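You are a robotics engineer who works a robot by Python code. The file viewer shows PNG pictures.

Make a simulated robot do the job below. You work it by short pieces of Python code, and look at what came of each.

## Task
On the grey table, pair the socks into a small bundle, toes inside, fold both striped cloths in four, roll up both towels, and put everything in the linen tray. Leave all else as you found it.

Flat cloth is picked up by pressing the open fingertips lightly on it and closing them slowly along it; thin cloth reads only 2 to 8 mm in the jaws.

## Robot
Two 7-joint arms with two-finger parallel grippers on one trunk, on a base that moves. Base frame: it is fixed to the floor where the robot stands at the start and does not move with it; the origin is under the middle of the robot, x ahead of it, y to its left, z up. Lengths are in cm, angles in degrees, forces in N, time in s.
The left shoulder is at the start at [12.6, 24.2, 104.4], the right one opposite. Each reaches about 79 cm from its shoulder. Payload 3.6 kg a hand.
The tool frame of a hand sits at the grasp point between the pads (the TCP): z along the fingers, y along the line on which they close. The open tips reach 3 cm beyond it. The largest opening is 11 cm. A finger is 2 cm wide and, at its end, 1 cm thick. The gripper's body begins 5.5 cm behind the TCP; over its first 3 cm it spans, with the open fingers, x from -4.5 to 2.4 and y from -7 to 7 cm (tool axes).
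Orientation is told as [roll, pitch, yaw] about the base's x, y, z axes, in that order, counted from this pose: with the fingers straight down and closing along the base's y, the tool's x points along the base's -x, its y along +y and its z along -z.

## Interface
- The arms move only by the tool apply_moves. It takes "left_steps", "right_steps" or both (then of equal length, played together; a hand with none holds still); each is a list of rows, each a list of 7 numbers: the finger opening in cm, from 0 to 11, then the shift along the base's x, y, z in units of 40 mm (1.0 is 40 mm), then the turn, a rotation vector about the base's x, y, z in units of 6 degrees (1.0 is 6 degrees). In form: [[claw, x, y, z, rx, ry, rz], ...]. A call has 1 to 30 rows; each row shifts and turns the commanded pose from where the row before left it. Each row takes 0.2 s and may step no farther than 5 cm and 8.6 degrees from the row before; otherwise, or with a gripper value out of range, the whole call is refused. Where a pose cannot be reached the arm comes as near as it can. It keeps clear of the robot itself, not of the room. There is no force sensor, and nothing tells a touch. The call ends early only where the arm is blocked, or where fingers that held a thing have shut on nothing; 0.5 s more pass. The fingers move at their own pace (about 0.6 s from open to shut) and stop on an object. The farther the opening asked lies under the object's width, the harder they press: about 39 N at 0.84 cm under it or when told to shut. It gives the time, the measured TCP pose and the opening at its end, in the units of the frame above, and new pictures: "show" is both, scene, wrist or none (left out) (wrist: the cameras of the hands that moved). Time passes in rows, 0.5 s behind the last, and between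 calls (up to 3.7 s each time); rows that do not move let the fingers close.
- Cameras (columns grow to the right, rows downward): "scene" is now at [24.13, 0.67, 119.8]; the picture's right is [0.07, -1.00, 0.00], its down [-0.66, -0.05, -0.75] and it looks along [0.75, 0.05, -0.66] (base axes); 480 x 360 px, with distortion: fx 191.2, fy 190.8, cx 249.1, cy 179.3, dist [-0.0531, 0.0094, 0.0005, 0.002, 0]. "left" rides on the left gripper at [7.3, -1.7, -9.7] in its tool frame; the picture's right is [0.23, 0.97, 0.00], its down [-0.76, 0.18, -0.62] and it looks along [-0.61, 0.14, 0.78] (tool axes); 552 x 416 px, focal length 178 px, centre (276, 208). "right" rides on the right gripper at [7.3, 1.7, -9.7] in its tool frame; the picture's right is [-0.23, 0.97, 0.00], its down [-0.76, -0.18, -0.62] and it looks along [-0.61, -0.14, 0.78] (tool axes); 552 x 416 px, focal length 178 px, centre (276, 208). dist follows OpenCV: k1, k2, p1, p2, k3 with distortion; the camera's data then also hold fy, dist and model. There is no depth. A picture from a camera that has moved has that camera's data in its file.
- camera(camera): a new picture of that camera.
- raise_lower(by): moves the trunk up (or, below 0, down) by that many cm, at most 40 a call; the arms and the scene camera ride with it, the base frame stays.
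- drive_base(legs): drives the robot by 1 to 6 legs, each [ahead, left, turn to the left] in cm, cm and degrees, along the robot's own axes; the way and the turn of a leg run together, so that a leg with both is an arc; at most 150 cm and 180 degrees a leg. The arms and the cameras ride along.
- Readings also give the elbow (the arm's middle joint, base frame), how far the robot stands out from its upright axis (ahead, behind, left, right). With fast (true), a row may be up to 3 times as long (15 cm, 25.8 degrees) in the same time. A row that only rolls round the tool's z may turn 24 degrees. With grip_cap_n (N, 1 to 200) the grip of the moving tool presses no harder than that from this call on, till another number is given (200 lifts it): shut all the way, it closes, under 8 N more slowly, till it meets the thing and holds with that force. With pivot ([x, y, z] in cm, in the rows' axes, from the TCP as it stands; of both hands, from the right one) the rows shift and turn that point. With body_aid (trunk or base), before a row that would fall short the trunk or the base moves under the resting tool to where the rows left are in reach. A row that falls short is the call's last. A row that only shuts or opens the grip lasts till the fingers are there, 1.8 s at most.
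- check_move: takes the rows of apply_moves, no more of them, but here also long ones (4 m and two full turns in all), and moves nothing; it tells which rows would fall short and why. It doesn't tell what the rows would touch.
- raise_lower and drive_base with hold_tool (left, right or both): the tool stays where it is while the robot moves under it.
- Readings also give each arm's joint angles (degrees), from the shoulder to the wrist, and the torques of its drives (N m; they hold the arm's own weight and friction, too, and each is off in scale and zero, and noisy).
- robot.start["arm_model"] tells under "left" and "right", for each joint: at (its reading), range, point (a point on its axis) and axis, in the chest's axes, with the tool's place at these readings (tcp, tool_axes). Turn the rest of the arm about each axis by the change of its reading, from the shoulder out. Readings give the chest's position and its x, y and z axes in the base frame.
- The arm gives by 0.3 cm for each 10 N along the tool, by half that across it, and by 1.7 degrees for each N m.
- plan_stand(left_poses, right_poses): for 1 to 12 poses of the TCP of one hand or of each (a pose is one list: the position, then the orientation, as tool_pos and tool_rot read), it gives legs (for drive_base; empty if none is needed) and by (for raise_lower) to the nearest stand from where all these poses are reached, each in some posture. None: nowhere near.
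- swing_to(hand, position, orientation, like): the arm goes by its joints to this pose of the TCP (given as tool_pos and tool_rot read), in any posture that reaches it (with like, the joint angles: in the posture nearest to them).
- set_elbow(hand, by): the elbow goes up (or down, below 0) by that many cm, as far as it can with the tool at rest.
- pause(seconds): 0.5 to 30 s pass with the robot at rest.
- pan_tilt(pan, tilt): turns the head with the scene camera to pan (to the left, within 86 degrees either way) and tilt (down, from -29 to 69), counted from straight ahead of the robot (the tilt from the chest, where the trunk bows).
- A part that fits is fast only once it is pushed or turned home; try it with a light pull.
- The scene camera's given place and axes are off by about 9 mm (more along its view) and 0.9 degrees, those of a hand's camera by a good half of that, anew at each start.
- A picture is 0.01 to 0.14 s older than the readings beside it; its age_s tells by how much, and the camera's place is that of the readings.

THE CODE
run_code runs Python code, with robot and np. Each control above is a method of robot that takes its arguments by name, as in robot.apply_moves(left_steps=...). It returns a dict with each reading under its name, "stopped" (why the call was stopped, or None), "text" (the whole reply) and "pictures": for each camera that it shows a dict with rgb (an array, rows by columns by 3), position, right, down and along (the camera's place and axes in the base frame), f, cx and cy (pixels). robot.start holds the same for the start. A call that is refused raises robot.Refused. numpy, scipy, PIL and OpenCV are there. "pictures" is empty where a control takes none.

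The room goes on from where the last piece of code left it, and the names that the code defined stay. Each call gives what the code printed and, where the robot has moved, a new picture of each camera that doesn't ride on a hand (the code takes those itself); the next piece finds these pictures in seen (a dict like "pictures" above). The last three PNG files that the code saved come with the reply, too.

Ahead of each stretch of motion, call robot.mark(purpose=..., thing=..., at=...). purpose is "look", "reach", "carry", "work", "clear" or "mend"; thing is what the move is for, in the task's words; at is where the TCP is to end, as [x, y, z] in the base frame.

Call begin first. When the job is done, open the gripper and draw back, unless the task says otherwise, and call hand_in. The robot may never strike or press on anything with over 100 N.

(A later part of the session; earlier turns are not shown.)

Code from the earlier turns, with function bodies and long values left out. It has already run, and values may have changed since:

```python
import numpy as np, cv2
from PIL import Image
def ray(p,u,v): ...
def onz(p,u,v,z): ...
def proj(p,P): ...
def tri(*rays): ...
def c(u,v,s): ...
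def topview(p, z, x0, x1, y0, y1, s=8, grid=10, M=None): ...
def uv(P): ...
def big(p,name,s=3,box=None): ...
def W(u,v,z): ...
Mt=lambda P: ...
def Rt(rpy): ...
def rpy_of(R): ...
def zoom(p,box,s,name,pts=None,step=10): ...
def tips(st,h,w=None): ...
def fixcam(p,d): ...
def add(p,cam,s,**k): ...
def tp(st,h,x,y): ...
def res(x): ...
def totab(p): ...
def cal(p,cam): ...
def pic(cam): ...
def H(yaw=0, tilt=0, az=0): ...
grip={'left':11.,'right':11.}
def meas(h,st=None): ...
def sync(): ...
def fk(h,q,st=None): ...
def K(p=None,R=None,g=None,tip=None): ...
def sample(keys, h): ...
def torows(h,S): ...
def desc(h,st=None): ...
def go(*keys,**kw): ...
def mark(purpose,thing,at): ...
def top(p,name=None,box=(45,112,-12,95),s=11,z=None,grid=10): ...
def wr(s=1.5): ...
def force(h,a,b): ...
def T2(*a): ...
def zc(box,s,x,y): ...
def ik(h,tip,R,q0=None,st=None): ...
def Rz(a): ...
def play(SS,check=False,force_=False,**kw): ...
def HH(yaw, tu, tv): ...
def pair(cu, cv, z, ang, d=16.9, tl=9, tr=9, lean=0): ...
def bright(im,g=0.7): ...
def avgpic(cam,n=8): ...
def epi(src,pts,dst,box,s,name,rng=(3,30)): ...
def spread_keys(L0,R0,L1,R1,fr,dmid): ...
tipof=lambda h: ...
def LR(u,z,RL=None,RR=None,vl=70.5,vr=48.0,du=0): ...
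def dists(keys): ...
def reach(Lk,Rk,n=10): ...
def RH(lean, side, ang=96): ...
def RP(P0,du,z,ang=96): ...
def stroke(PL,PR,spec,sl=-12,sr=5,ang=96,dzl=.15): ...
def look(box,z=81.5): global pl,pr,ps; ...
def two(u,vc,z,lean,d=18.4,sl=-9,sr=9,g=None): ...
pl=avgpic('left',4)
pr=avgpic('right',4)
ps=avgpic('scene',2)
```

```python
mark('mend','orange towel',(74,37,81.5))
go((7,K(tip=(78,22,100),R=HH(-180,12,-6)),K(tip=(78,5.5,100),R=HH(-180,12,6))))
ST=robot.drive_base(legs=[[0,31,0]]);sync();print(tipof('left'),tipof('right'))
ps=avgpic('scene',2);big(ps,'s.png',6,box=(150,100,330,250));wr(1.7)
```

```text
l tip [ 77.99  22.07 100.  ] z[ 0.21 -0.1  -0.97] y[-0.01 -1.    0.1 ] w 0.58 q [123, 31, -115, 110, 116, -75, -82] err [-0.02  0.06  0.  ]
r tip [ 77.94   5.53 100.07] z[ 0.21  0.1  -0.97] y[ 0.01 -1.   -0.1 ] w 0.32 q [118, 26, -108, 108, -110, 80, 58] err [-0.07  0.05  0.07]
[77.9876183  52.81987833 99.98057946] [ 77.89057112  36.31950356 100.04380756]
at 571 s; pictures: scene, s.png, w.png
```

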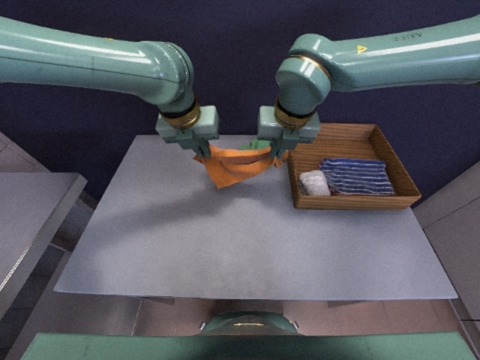

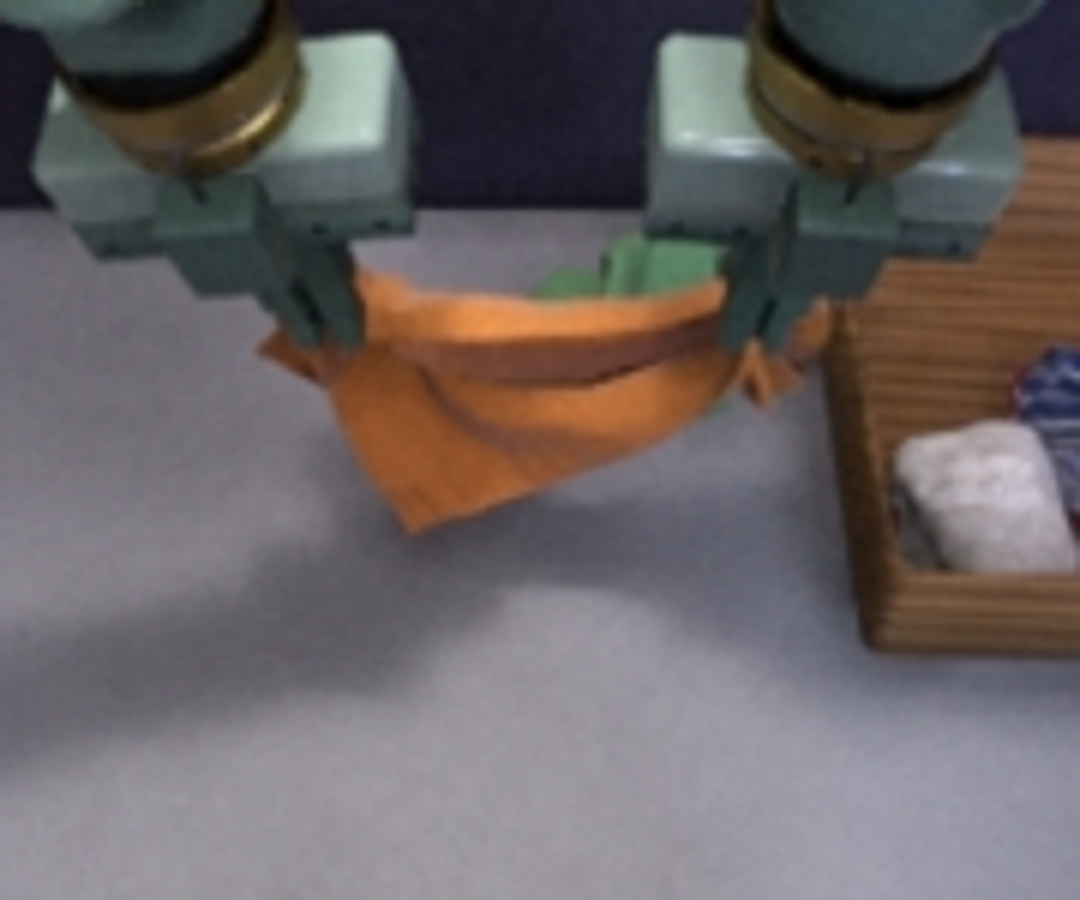

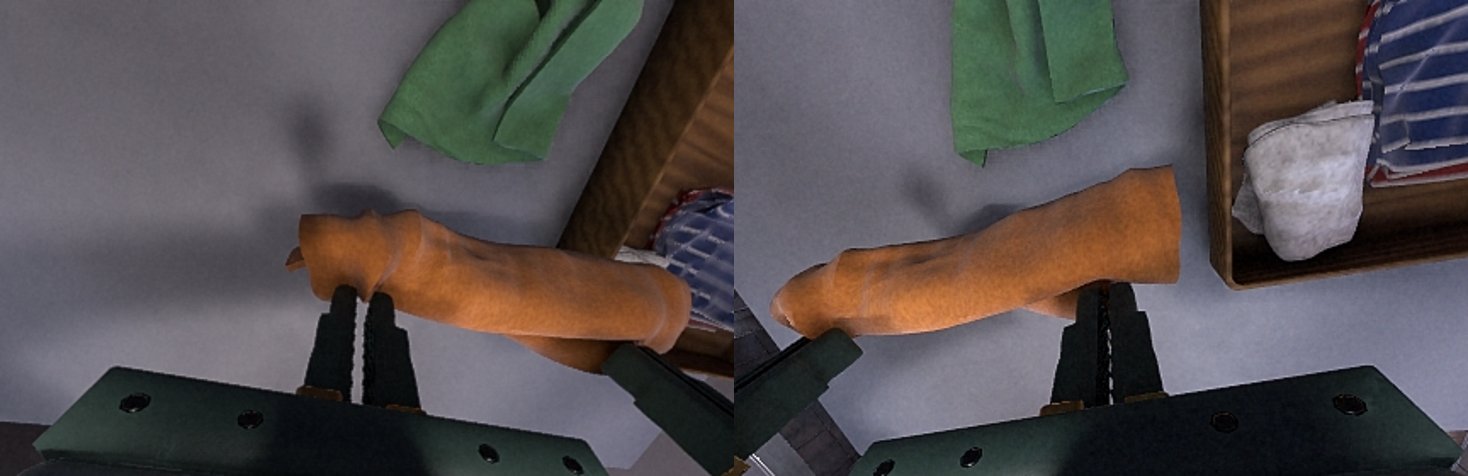

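```python
mark('mend','orange towel',(77,37.5,81))
go((5,K(tip=(68,53.5,93),R=HH(-180,6,-6)),K(tip=(68,37,93),R=HH(-180,6,6))),(4,K(tip=(72,53.8,86.5)),K(tip=(72,37.3,86.5))),(4,K(tip=(76.5,54,81.3)),K(tip=(76.5,37.5,81.2))))
go((2,K(g=3),K(g=3)),(3,K(tip=(75,54.5,86)),K(tip=(75,37.3,86))),(10,K(tip=(72,56,88),R=RH(0,-10,90),g=4.5),K(tip=(73,35.5,88),R=RH(0,3,90),g=4.5)))
look((60,86,28,62),z=80.6)
```

```text
l tip [76.36 54.02 81.7 ] z[ 0.11 -0.11 -0.99] y[-0.   -0.99  0.11] w 0.61 q [100, 28, -121, 102, 96, -61, -86] err [-0.15  0.03  0.4 ]
r tip [76.35 37.63 81.65] z[ 0.1   0.1  -0.99] y[ 0.01 -0.99 -0.1 ] w 0.32 q [96, 19, -116, 96, -119, 66, 64] err [-0.15  0.14  0.45]
Traceback (most recent call last):
  File "code178", line 4, in <module>
    go((2,K(g=3),K(g=3)),(3,K(tip=(75,54.5,86)),K(tip=(75,37.3,86))),(10,K(tip=(72,56,88),R=RH(0,-10,90),g=4.5),K(tip=(73,35.5,88),R=RH(0,3,90),g=4.5)))
    ~~^^^^^^^^^^^^^^^^^^^^^^^^^^^^^^^^^^^^^^^^^^^^^^^^^^^^^^^^^^^^^^^^^^^^^^^^^^^^^^^^^^^^^^^^^^^^^^^^^^^^^^^^^^^^^^^^^^^^^^^^^^^^^^^^^^^^^^^^^^^^^^^^^^
  File "code11", line 95, in go
    def go(*keys,**kw): return play({h:sample(keys,h) for h in('left','right')},**kw)
                               ~~~~^^^^^^^^^^^^^^^^^^^^^^^^^^^^^^^^^^^^^^^^^^^^^^^^^^
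  File "code39", line 10, in play
    r_=_play(SS,**kw)
  File "code11", line 85, in play
    assert mx<=5*lim and mr<=(24 if kw.pop('roll',False) else 8.6*lim),(mx,mr)
           ^^^^^^^^^^^^^^^^^^^^^^^^^^^^^^^^^^^^^^^^^^^^^^^^^^^^^^^^^^^
AssertionError: (np.float64(2.3147368131949406), np.float64(9.074420298516301))
at 574 s; pictures: scene
```

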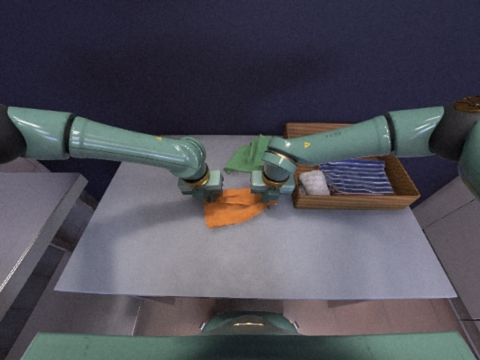

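```python
mark('mend','orange towel',(73,35.5,88))
go((2,K(g=3),K(g=3)),(3,K(tip=(75,54.5,86)),K(tip=(75,37.3,86))),(11,K(tip=(71,56,88),R=RH(0,-10,90),g=4.5),K(tip=(73,35.5,88),R=RH(0,3,90),g=4.5)))
look((60,86,28,62),z=80.6)
```

```text
l tip [70.99 56.1  88.01] z[-0.   -0.17 -0.98] y[ 1.  0. -0.] w 4.55 q [113, 36, -126, 116, 108, -59, 1] err [-0.01  0.1   0.01]
r tip [72.99 35.61 88.02] z[-0.01  0.05 -1.  ] y[ 1.   -0.   -0.01] w 4.55 q [111, 20, -122, 105, -102, 68, -28] err [0.01 0.11 0.02]
at 579 s; pictures: scene, s.png, w.png, a.png
```

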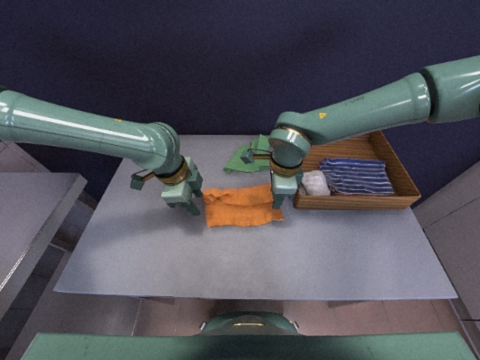

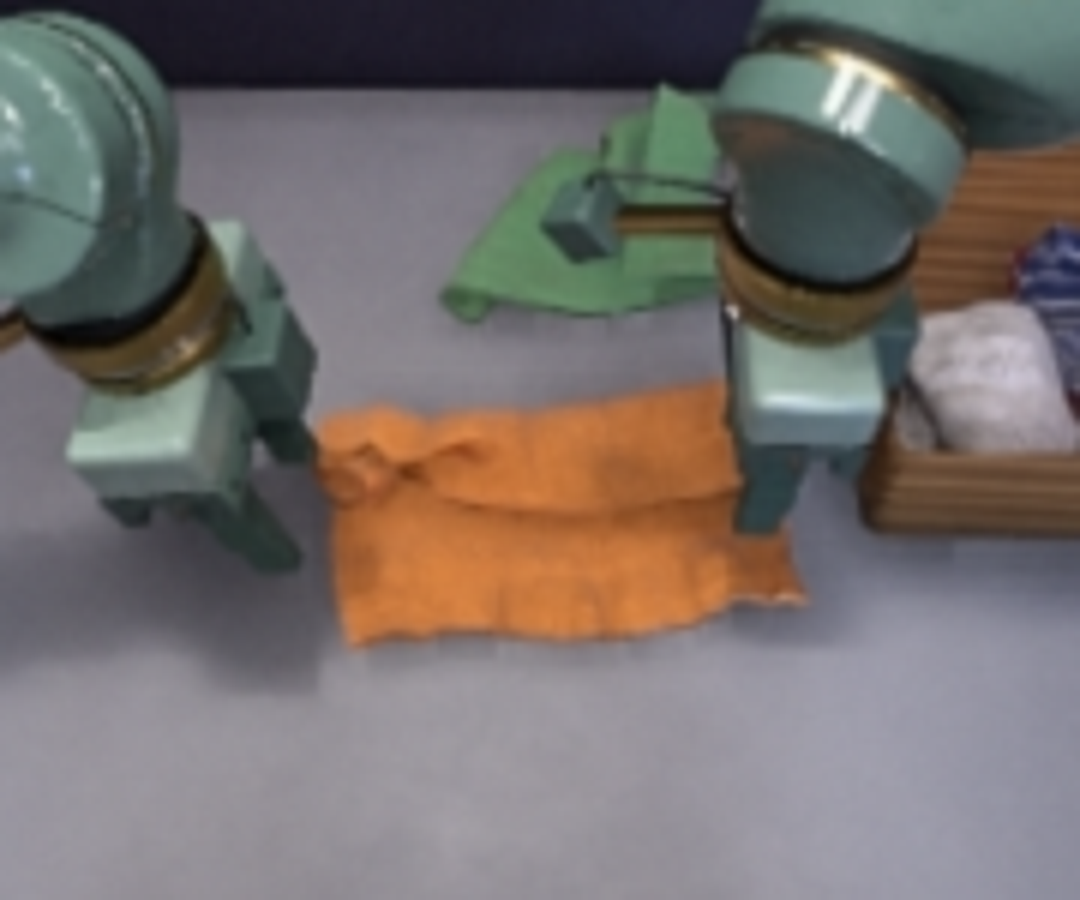

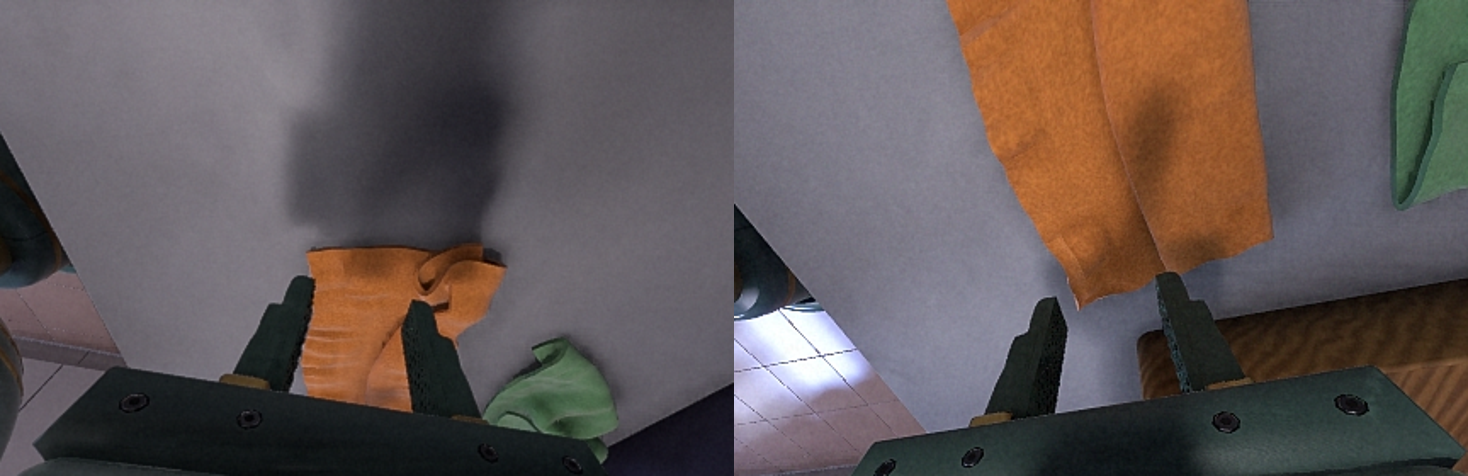

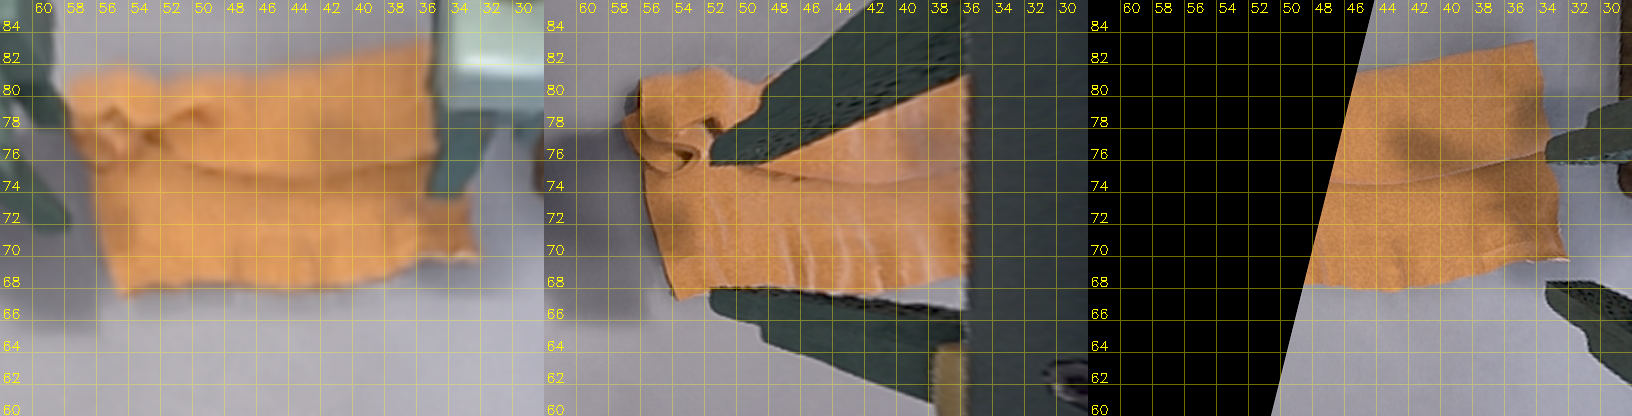

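```python
mark('reach','orange towel',(70.2,33.9,80.3))
go((5,K(tip=(67.9,52.8,80.4),R=RH(4,-3,96),g=4),K(tip=(70.2,33.9,80.3),R=RH(4,1,96),g=4)),(7,K(g=0),K(g=0)),(1,K(),K()))
wr(1.7);Image.open('w.png').save('w0.png')
mark('work','orange towel',(79,34.5,112))
go((4,K(tip=(69,54.5,85.5),R=RH(6,-2,95)),K(tip=(70.7,33.6,85.5),R=RH(6,1,95))),(9,K(tip=(82,56.7,112),R=RH(14,-2,90)),K(tip=(82,34.7,112),R=RH(14,3,90))))
ST=robot.pause(seconds=0.6)
ps=avgpic('scene',2);big(ps,'s.png',5,box=(140,60,340,240));wr(1.7)
```

```text
l tip [67.84 52.84 80.63] z[ 0.08 -0.05 -1.  ] y[0.99 0.1  0.07] w 0.78 q [102, 24, -128, 116, 87, -64, 32] err [-0.06  0.04  0.23]
r tip [70.19 34.06 80.54] z[ 0.07  0.03 -1.  ] y[0.99 0.11 0.07] w 0.29 q [104, 19, -129, 110, -120, 60, -17] err [-0.02  0.16  0.24]
l tip [ 81.94  56.79 112.01] z[ 0.24 -0.04 -0.97] y[0.97 0.   0.24] w 0.29 q [135, 31, -113, 97, 136, -90, -3] err [-0.06  0.09  0.01]
r tip [ 81.96  34.86 111.99] z[ 0.24  0.05 -0.97] y[0.97 0.   0.24] w 0.26 q [136, 22, -114, 93, -92, 86, -51] err [-0.03  0.16 -0.01]
at 592 s; pictures: scene, w0.png, s.png, w.png
```

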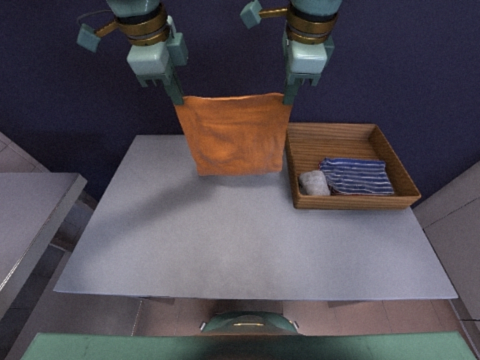

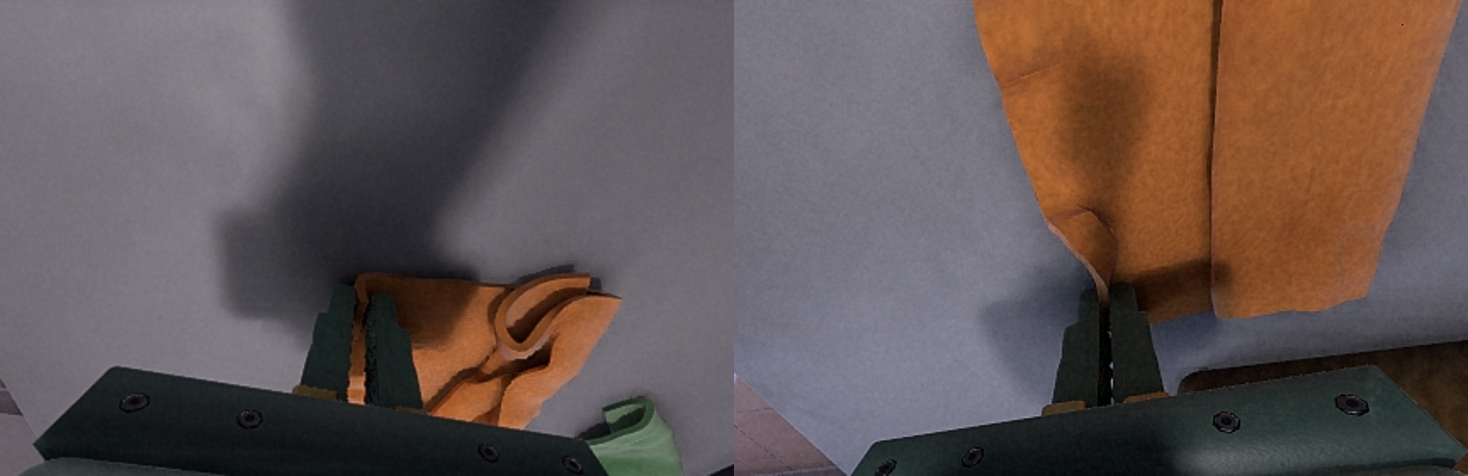

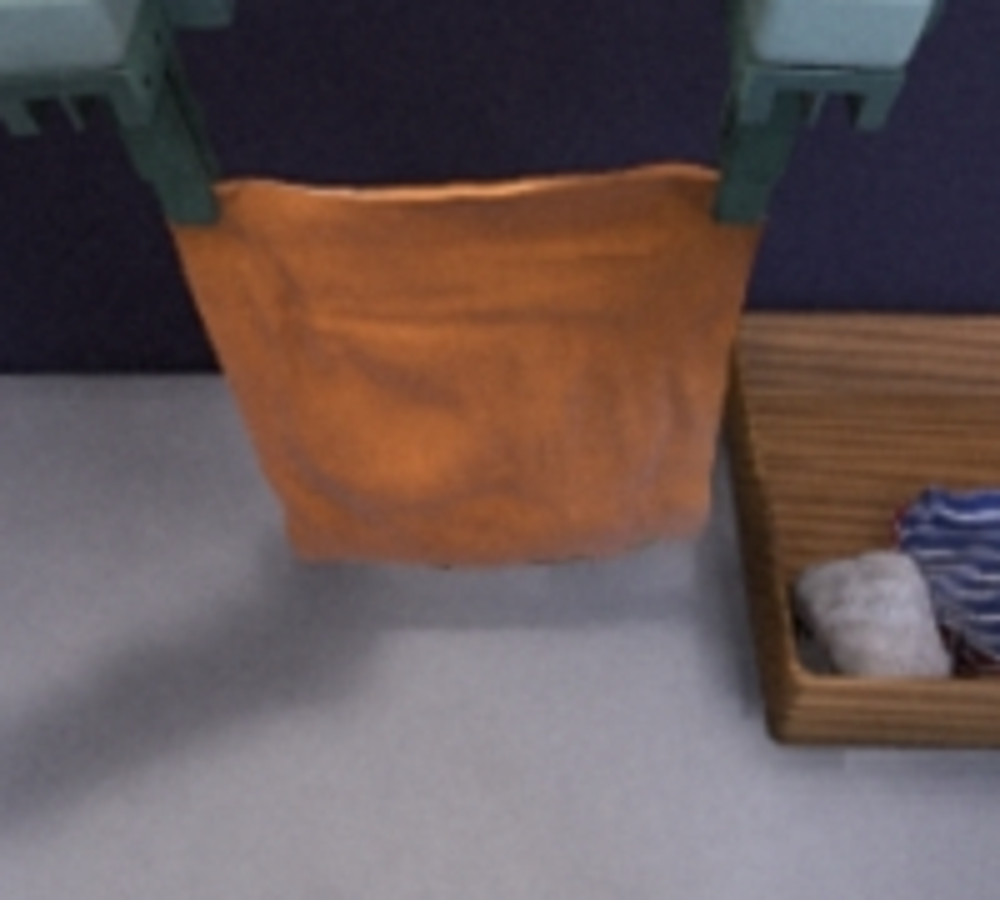

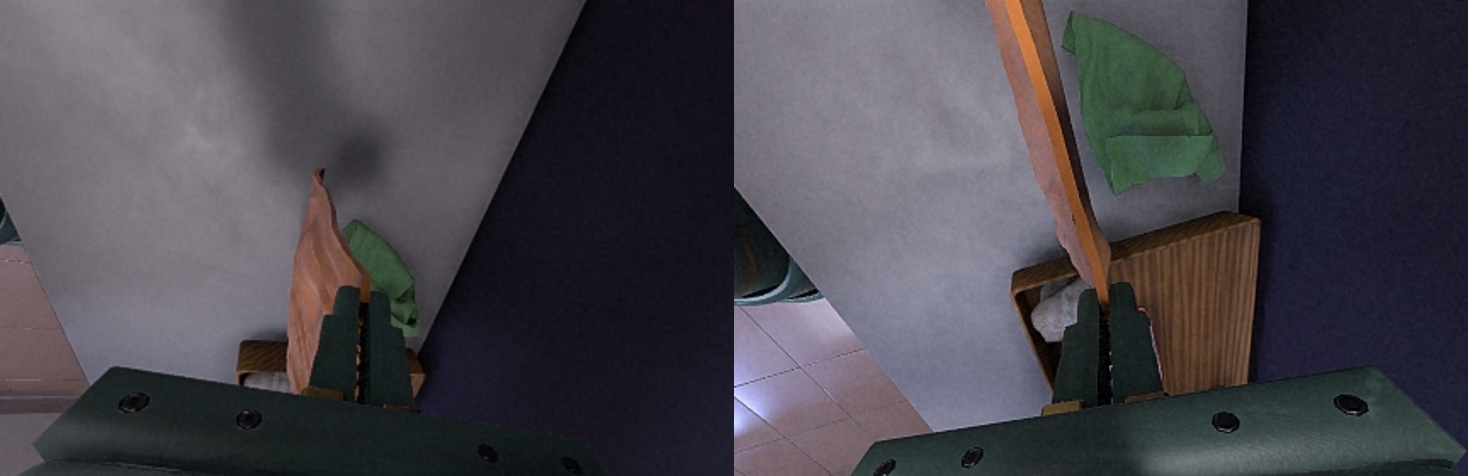

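```python
kw=dict(vl=56.9,vr=34.6)
keys=[(7,*LR(61,109.5,RH(5,-1,90),RH(1,3,90),**kw)),(3,*LR(62.5,105.5,RH(8,0,90),RH(4,2,90),**kw)),(4,*LR(68.5,100,RH(12,0,90),RH(10,0,90),**kw)),(4,*LR(77,92,RH(12,0,90),RH(12,0,90),**kw)),(5,*LR(84.8,84.5,RH(12,0,90),RH(12,0,90),**kw))]
go(*keys,check=True)
mark('work','orange towel',(84.8,34.6,84.5))
go(*keys)
look((58,90,28,62),z=80.5)
```

```text
rows 23 max step 4.0 cm 1.9 deg every row is in reach
l tip [84.71 56.98 84.5 ] z[ 0.21 -0.   -0.98] y[0.98 0.   0.21] w 0.29 q [103, 24, -122, 89, 101, -65, -4] err [-0.08  0.09  0.01]
r tip [84.8  34.74 84.52] z[ 0.21 -0.   -0.98] y[0.98 0.   0.21] w 0.26 q [106, 13, -127, 84, -106, 61, -34] err [0.   0.15 0.02]
at 600 s; pictures: scene, s.png, w.png, a.png
```

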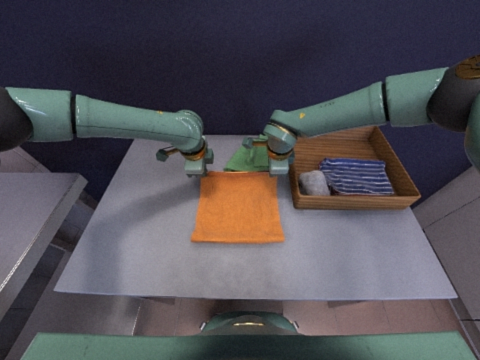

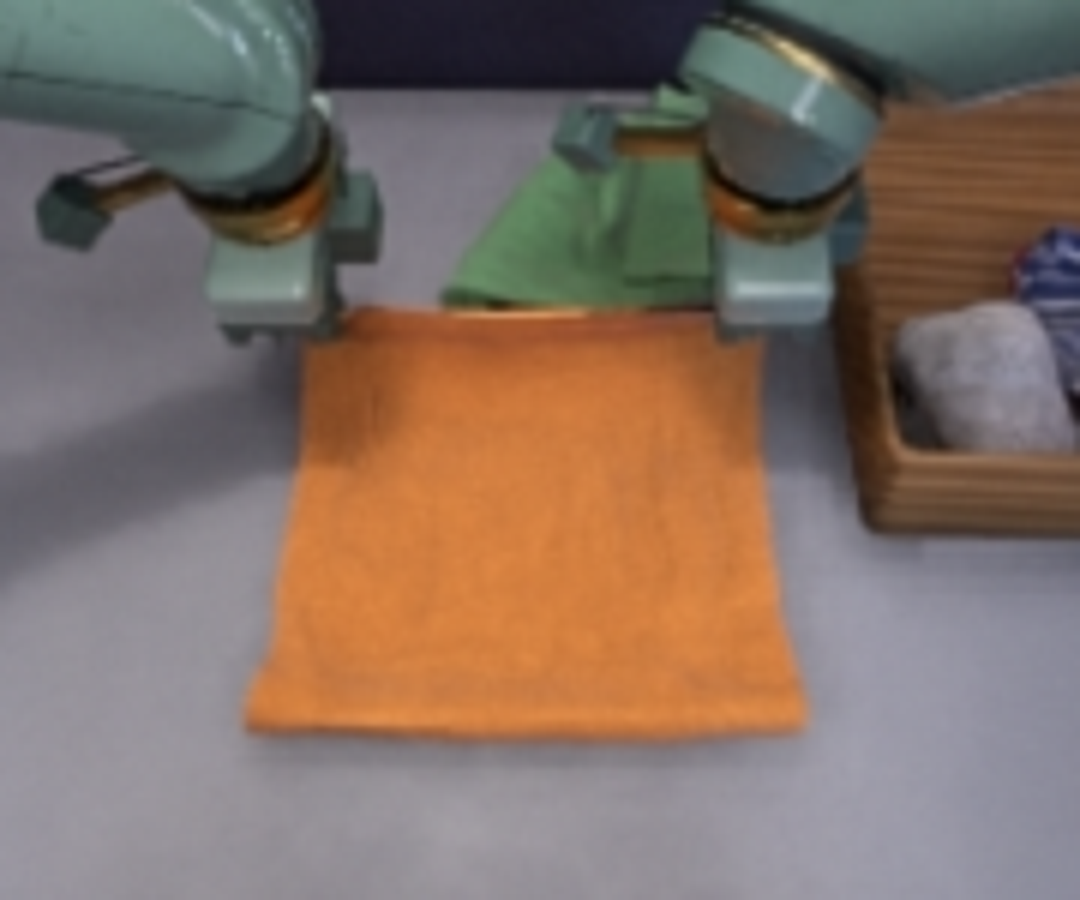

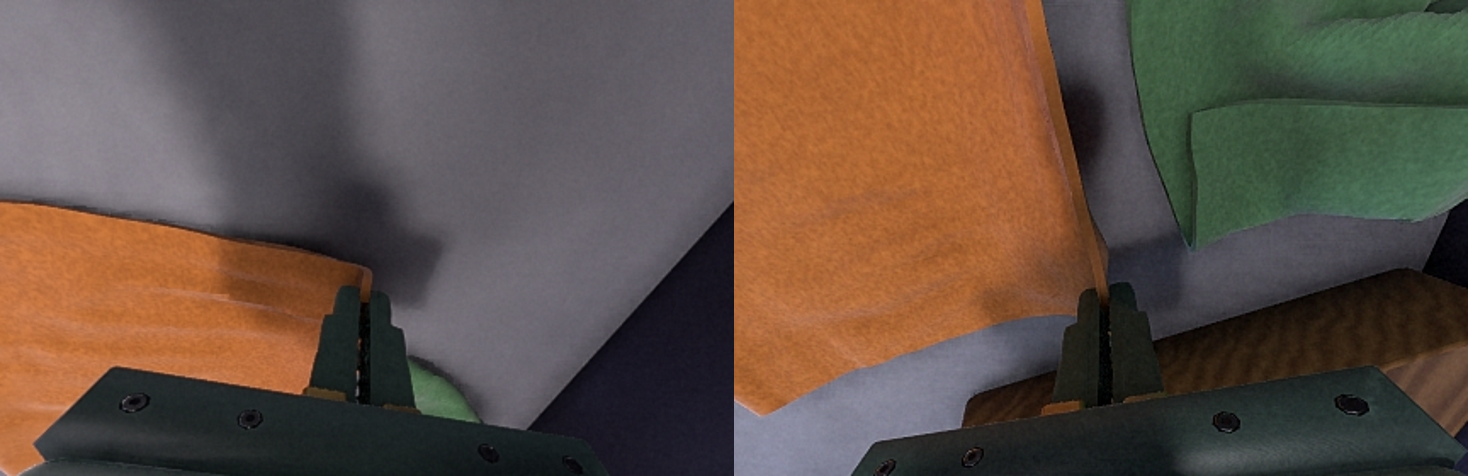

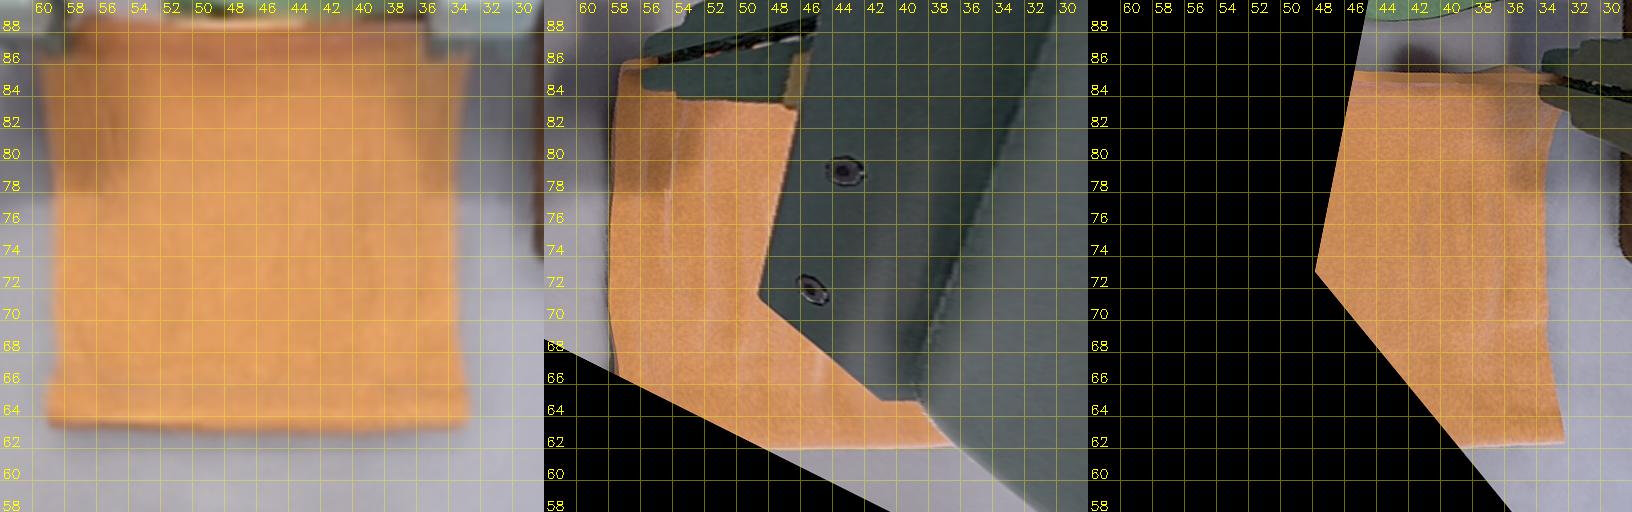

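```python
print(tipof('left'),tipof('right'),grip)
```

```text
[84.8 56.9 84.5] [84.8 34.6 84.5] {'left': 0.0, 'right': 0.0}
at 600 s; pictures: none, as the robot has not moved
```

```python
look((54,92,28,64),z=80.6)
big(ps,'s.png',8,box=(190,150,330,260))
```

```text
at 600 s; pictures: w.png, a.png, s.png
```

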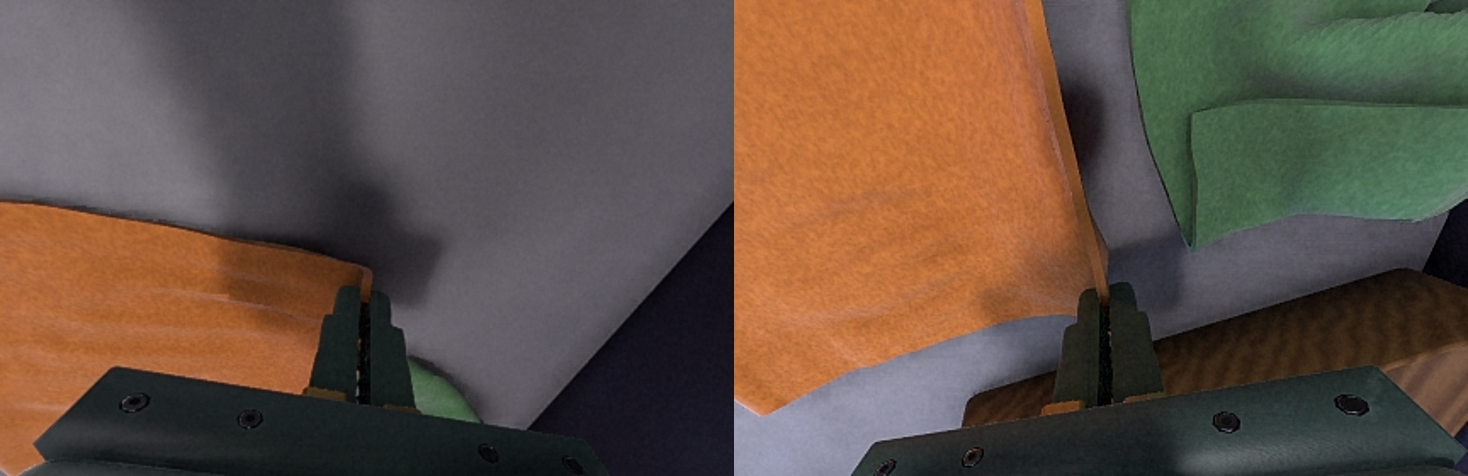

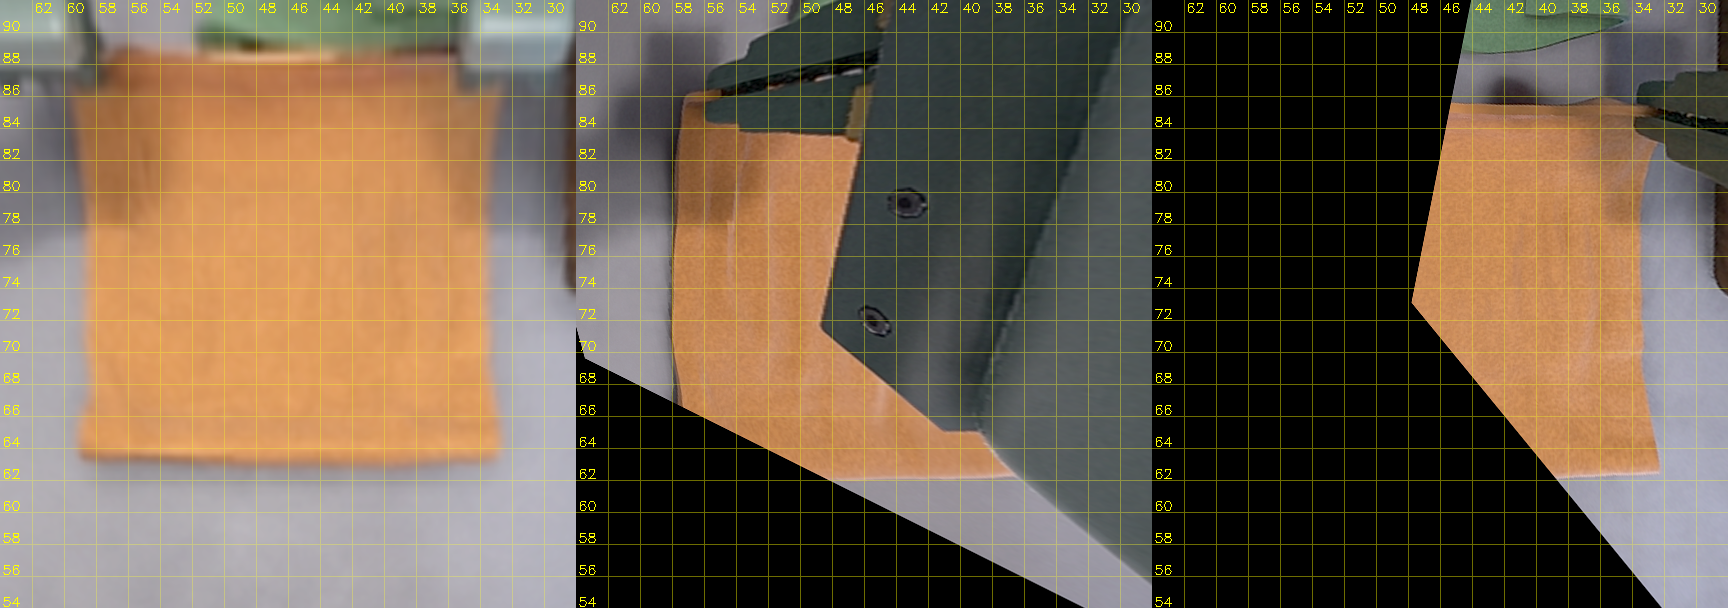

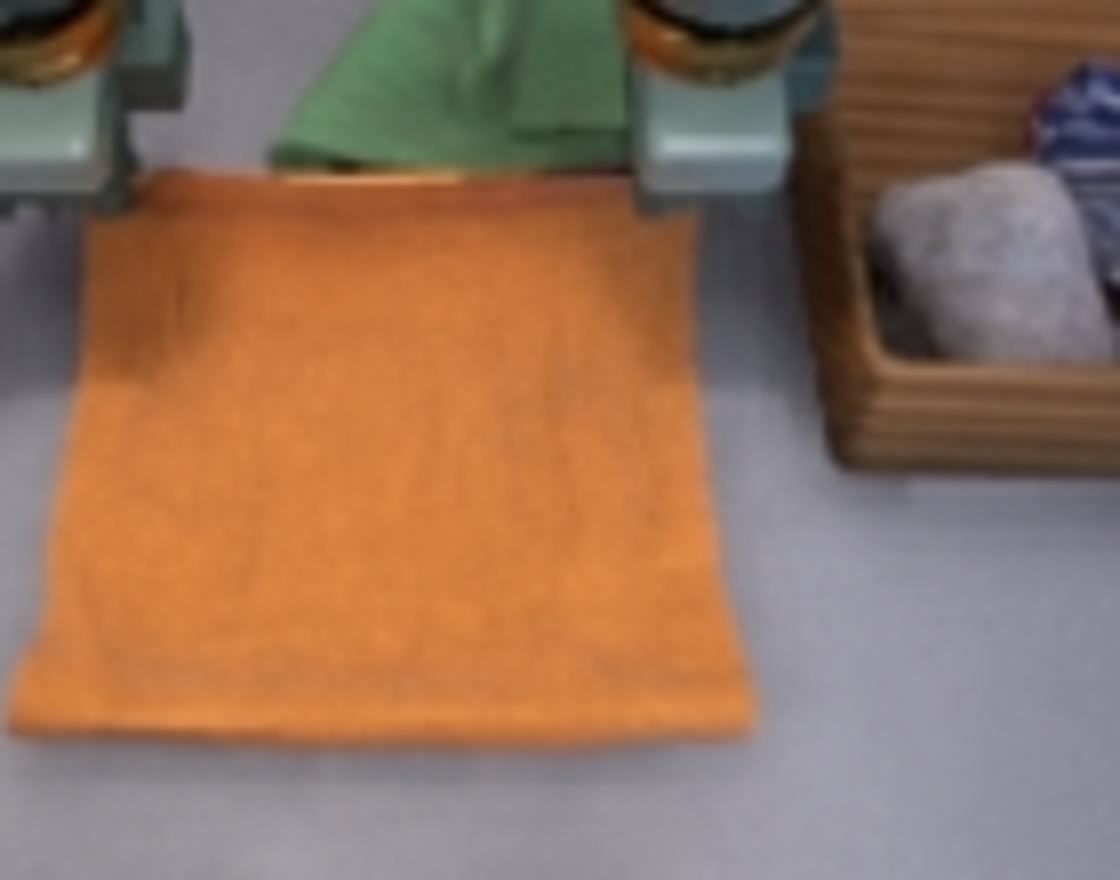

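```python
print(proj(pr,[[62.5,32.7,80.6],[62.3,39,80.6],[70,34,80.6]])[0], proj(ps,[[63.3,33.3,80.6],[63.5,59.8,80.6]])[0],proj(pl,[[62.3,47,80.6],[66,58,80.6]])[0])
zoom(pr,(0,170,160,300),8,'a.png')
zoom(pl,(0,150,160,416),5,'b.png')
zoom(ps,(255,220,300,255),24,'c.png',step=5)
print(ps['position'],pr['position'],pl['position'])
```

```text
[[ 71.74059261 242.11657857]
 [ -1.36171594 193.9451638 ]
 [131.70078324 211.26154273]] [[282.32000585 241.39769417]
 [187.51818263 240.79086035]] [[ 13.01075392 225.49800604]
 [-21.01369366 104.18881917]]
[ 45.06435333  42.79495897 133.17452385] [83.76344357 41.69049345 97.29328157] [80.62483207 64.20174669 96.85184422]
at 600 s; pictures: a.png, b.png, c.png
```

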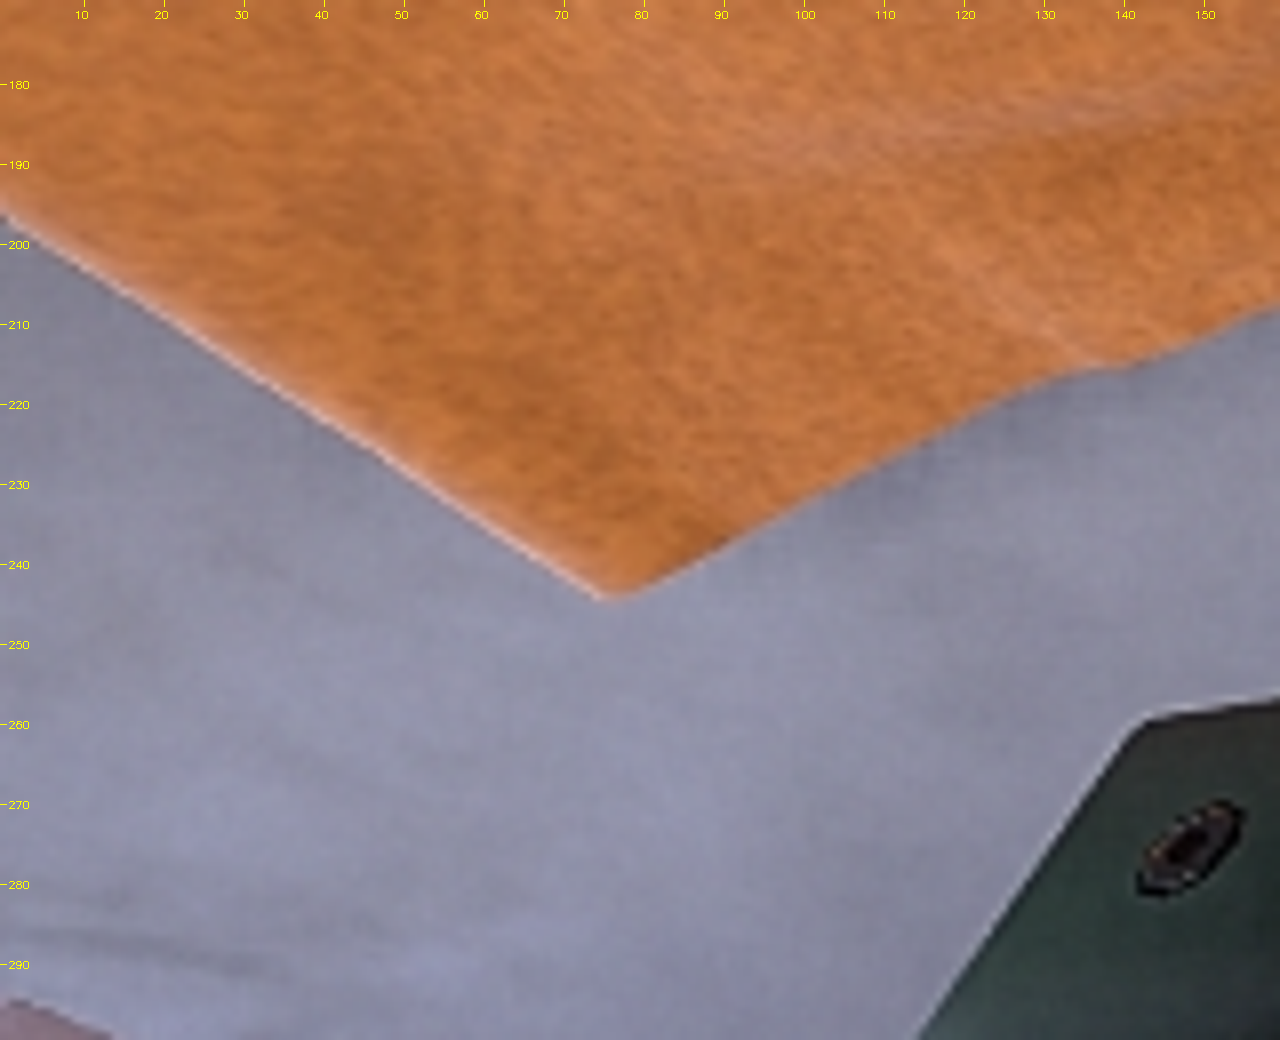

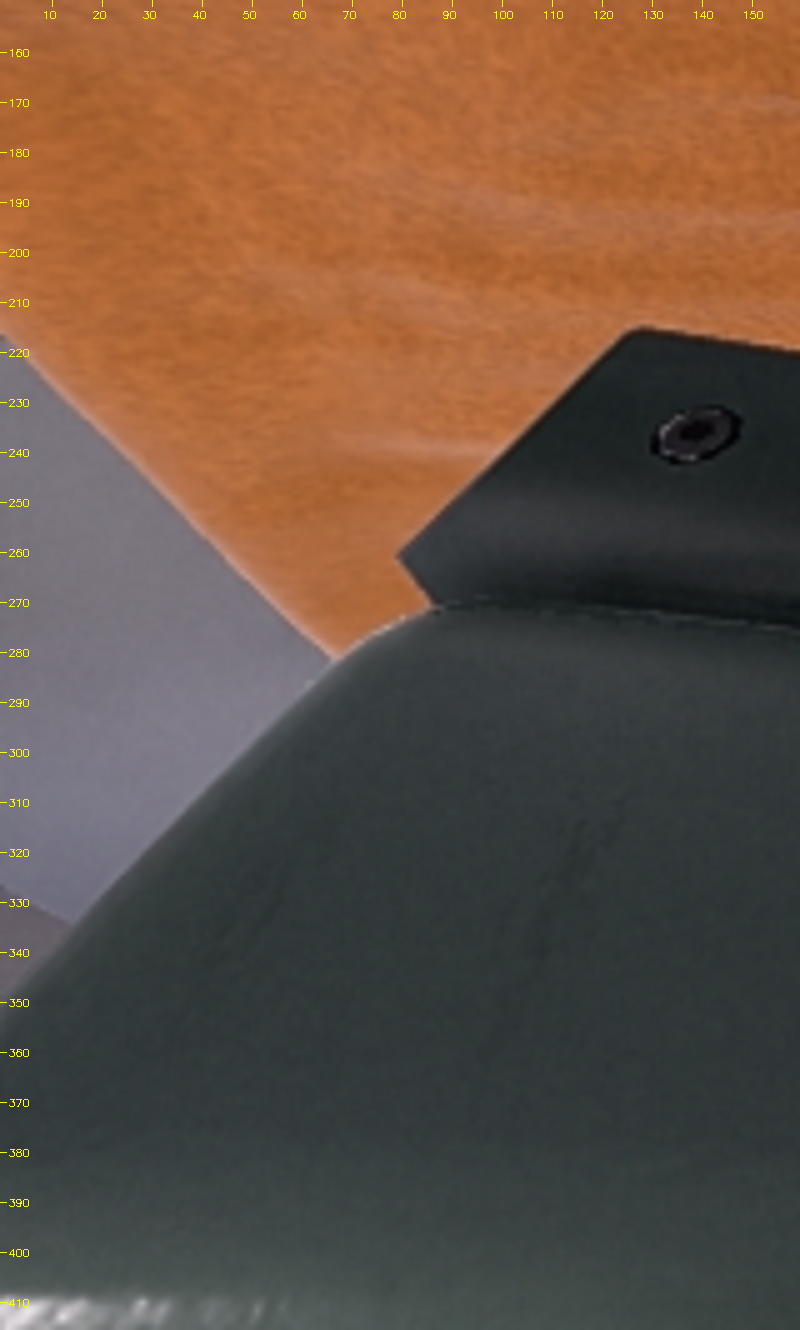

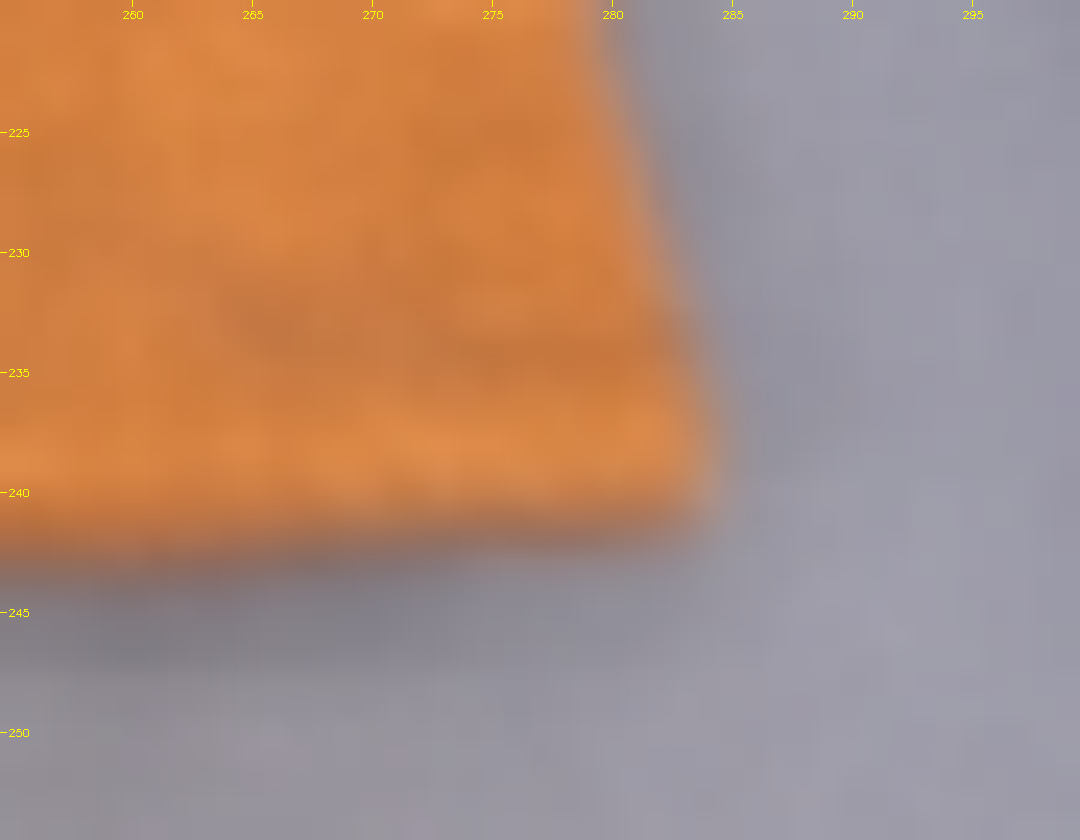

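```python
def k2(u,z,lean,sl=0,sr=0,g=None,vl=56.9,vr=34.6): return K(tip=(u,vl,z),R=RH(lean,sl,90),g=g),K(tip=(u,vr,z),R=RH(lean,sr,90),g=g)
keys=[(3,*k2(82.5,92,10)),(3,*k2(76,101,8)),(3,*k2(67,107.5,5)),(3,*k2(58,109,2))]
SS={h:sample(keys,h) for h in('left','right')}
print(robot.check_move(**{h+'_steps':torows(h,S) for h,S in SS.items()})['text'][:400])
```

```text
every row is in reach
at 600 s; pictures: scene
```

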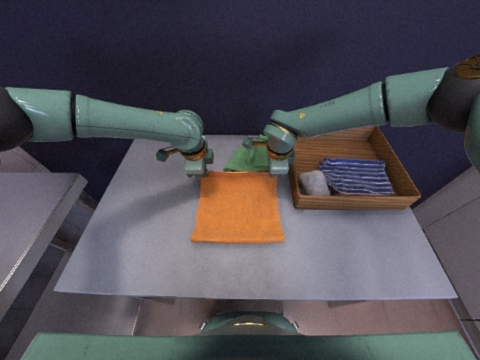

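```python
mark('mend','orange towel',(58,45.7,112))
r=go(*keys)
ps=avgpic('scene',6);big(ps,'s.png',5,box=(140,130,350,330));wr(1.7)
Image.fromarray(np.hstack([pic('left')['rgb'],pic('right')['rgb']])).resize((1656,624),Image.BICUBIC).save('w.png')
```

```text
l tip [ 57.92  57.05 108.97] z[ 0.04  0.   -1.  ] y[1.   0.   0.04] w 0.26 q [152, 39, -114, 140, 149, -83, 21] err [-0.09  0.14 -0.03]
r tip [ 57.98  34.63 109.06] z[ 0.04 -0.   -1.  ] y[1.   0.   0.04] w 0.26 q [144, 27, -104, 134, -80, 84, -19] err [-0.04  0.04  0.06]
at 605 s; pictures: scene, s.png, w.png
```

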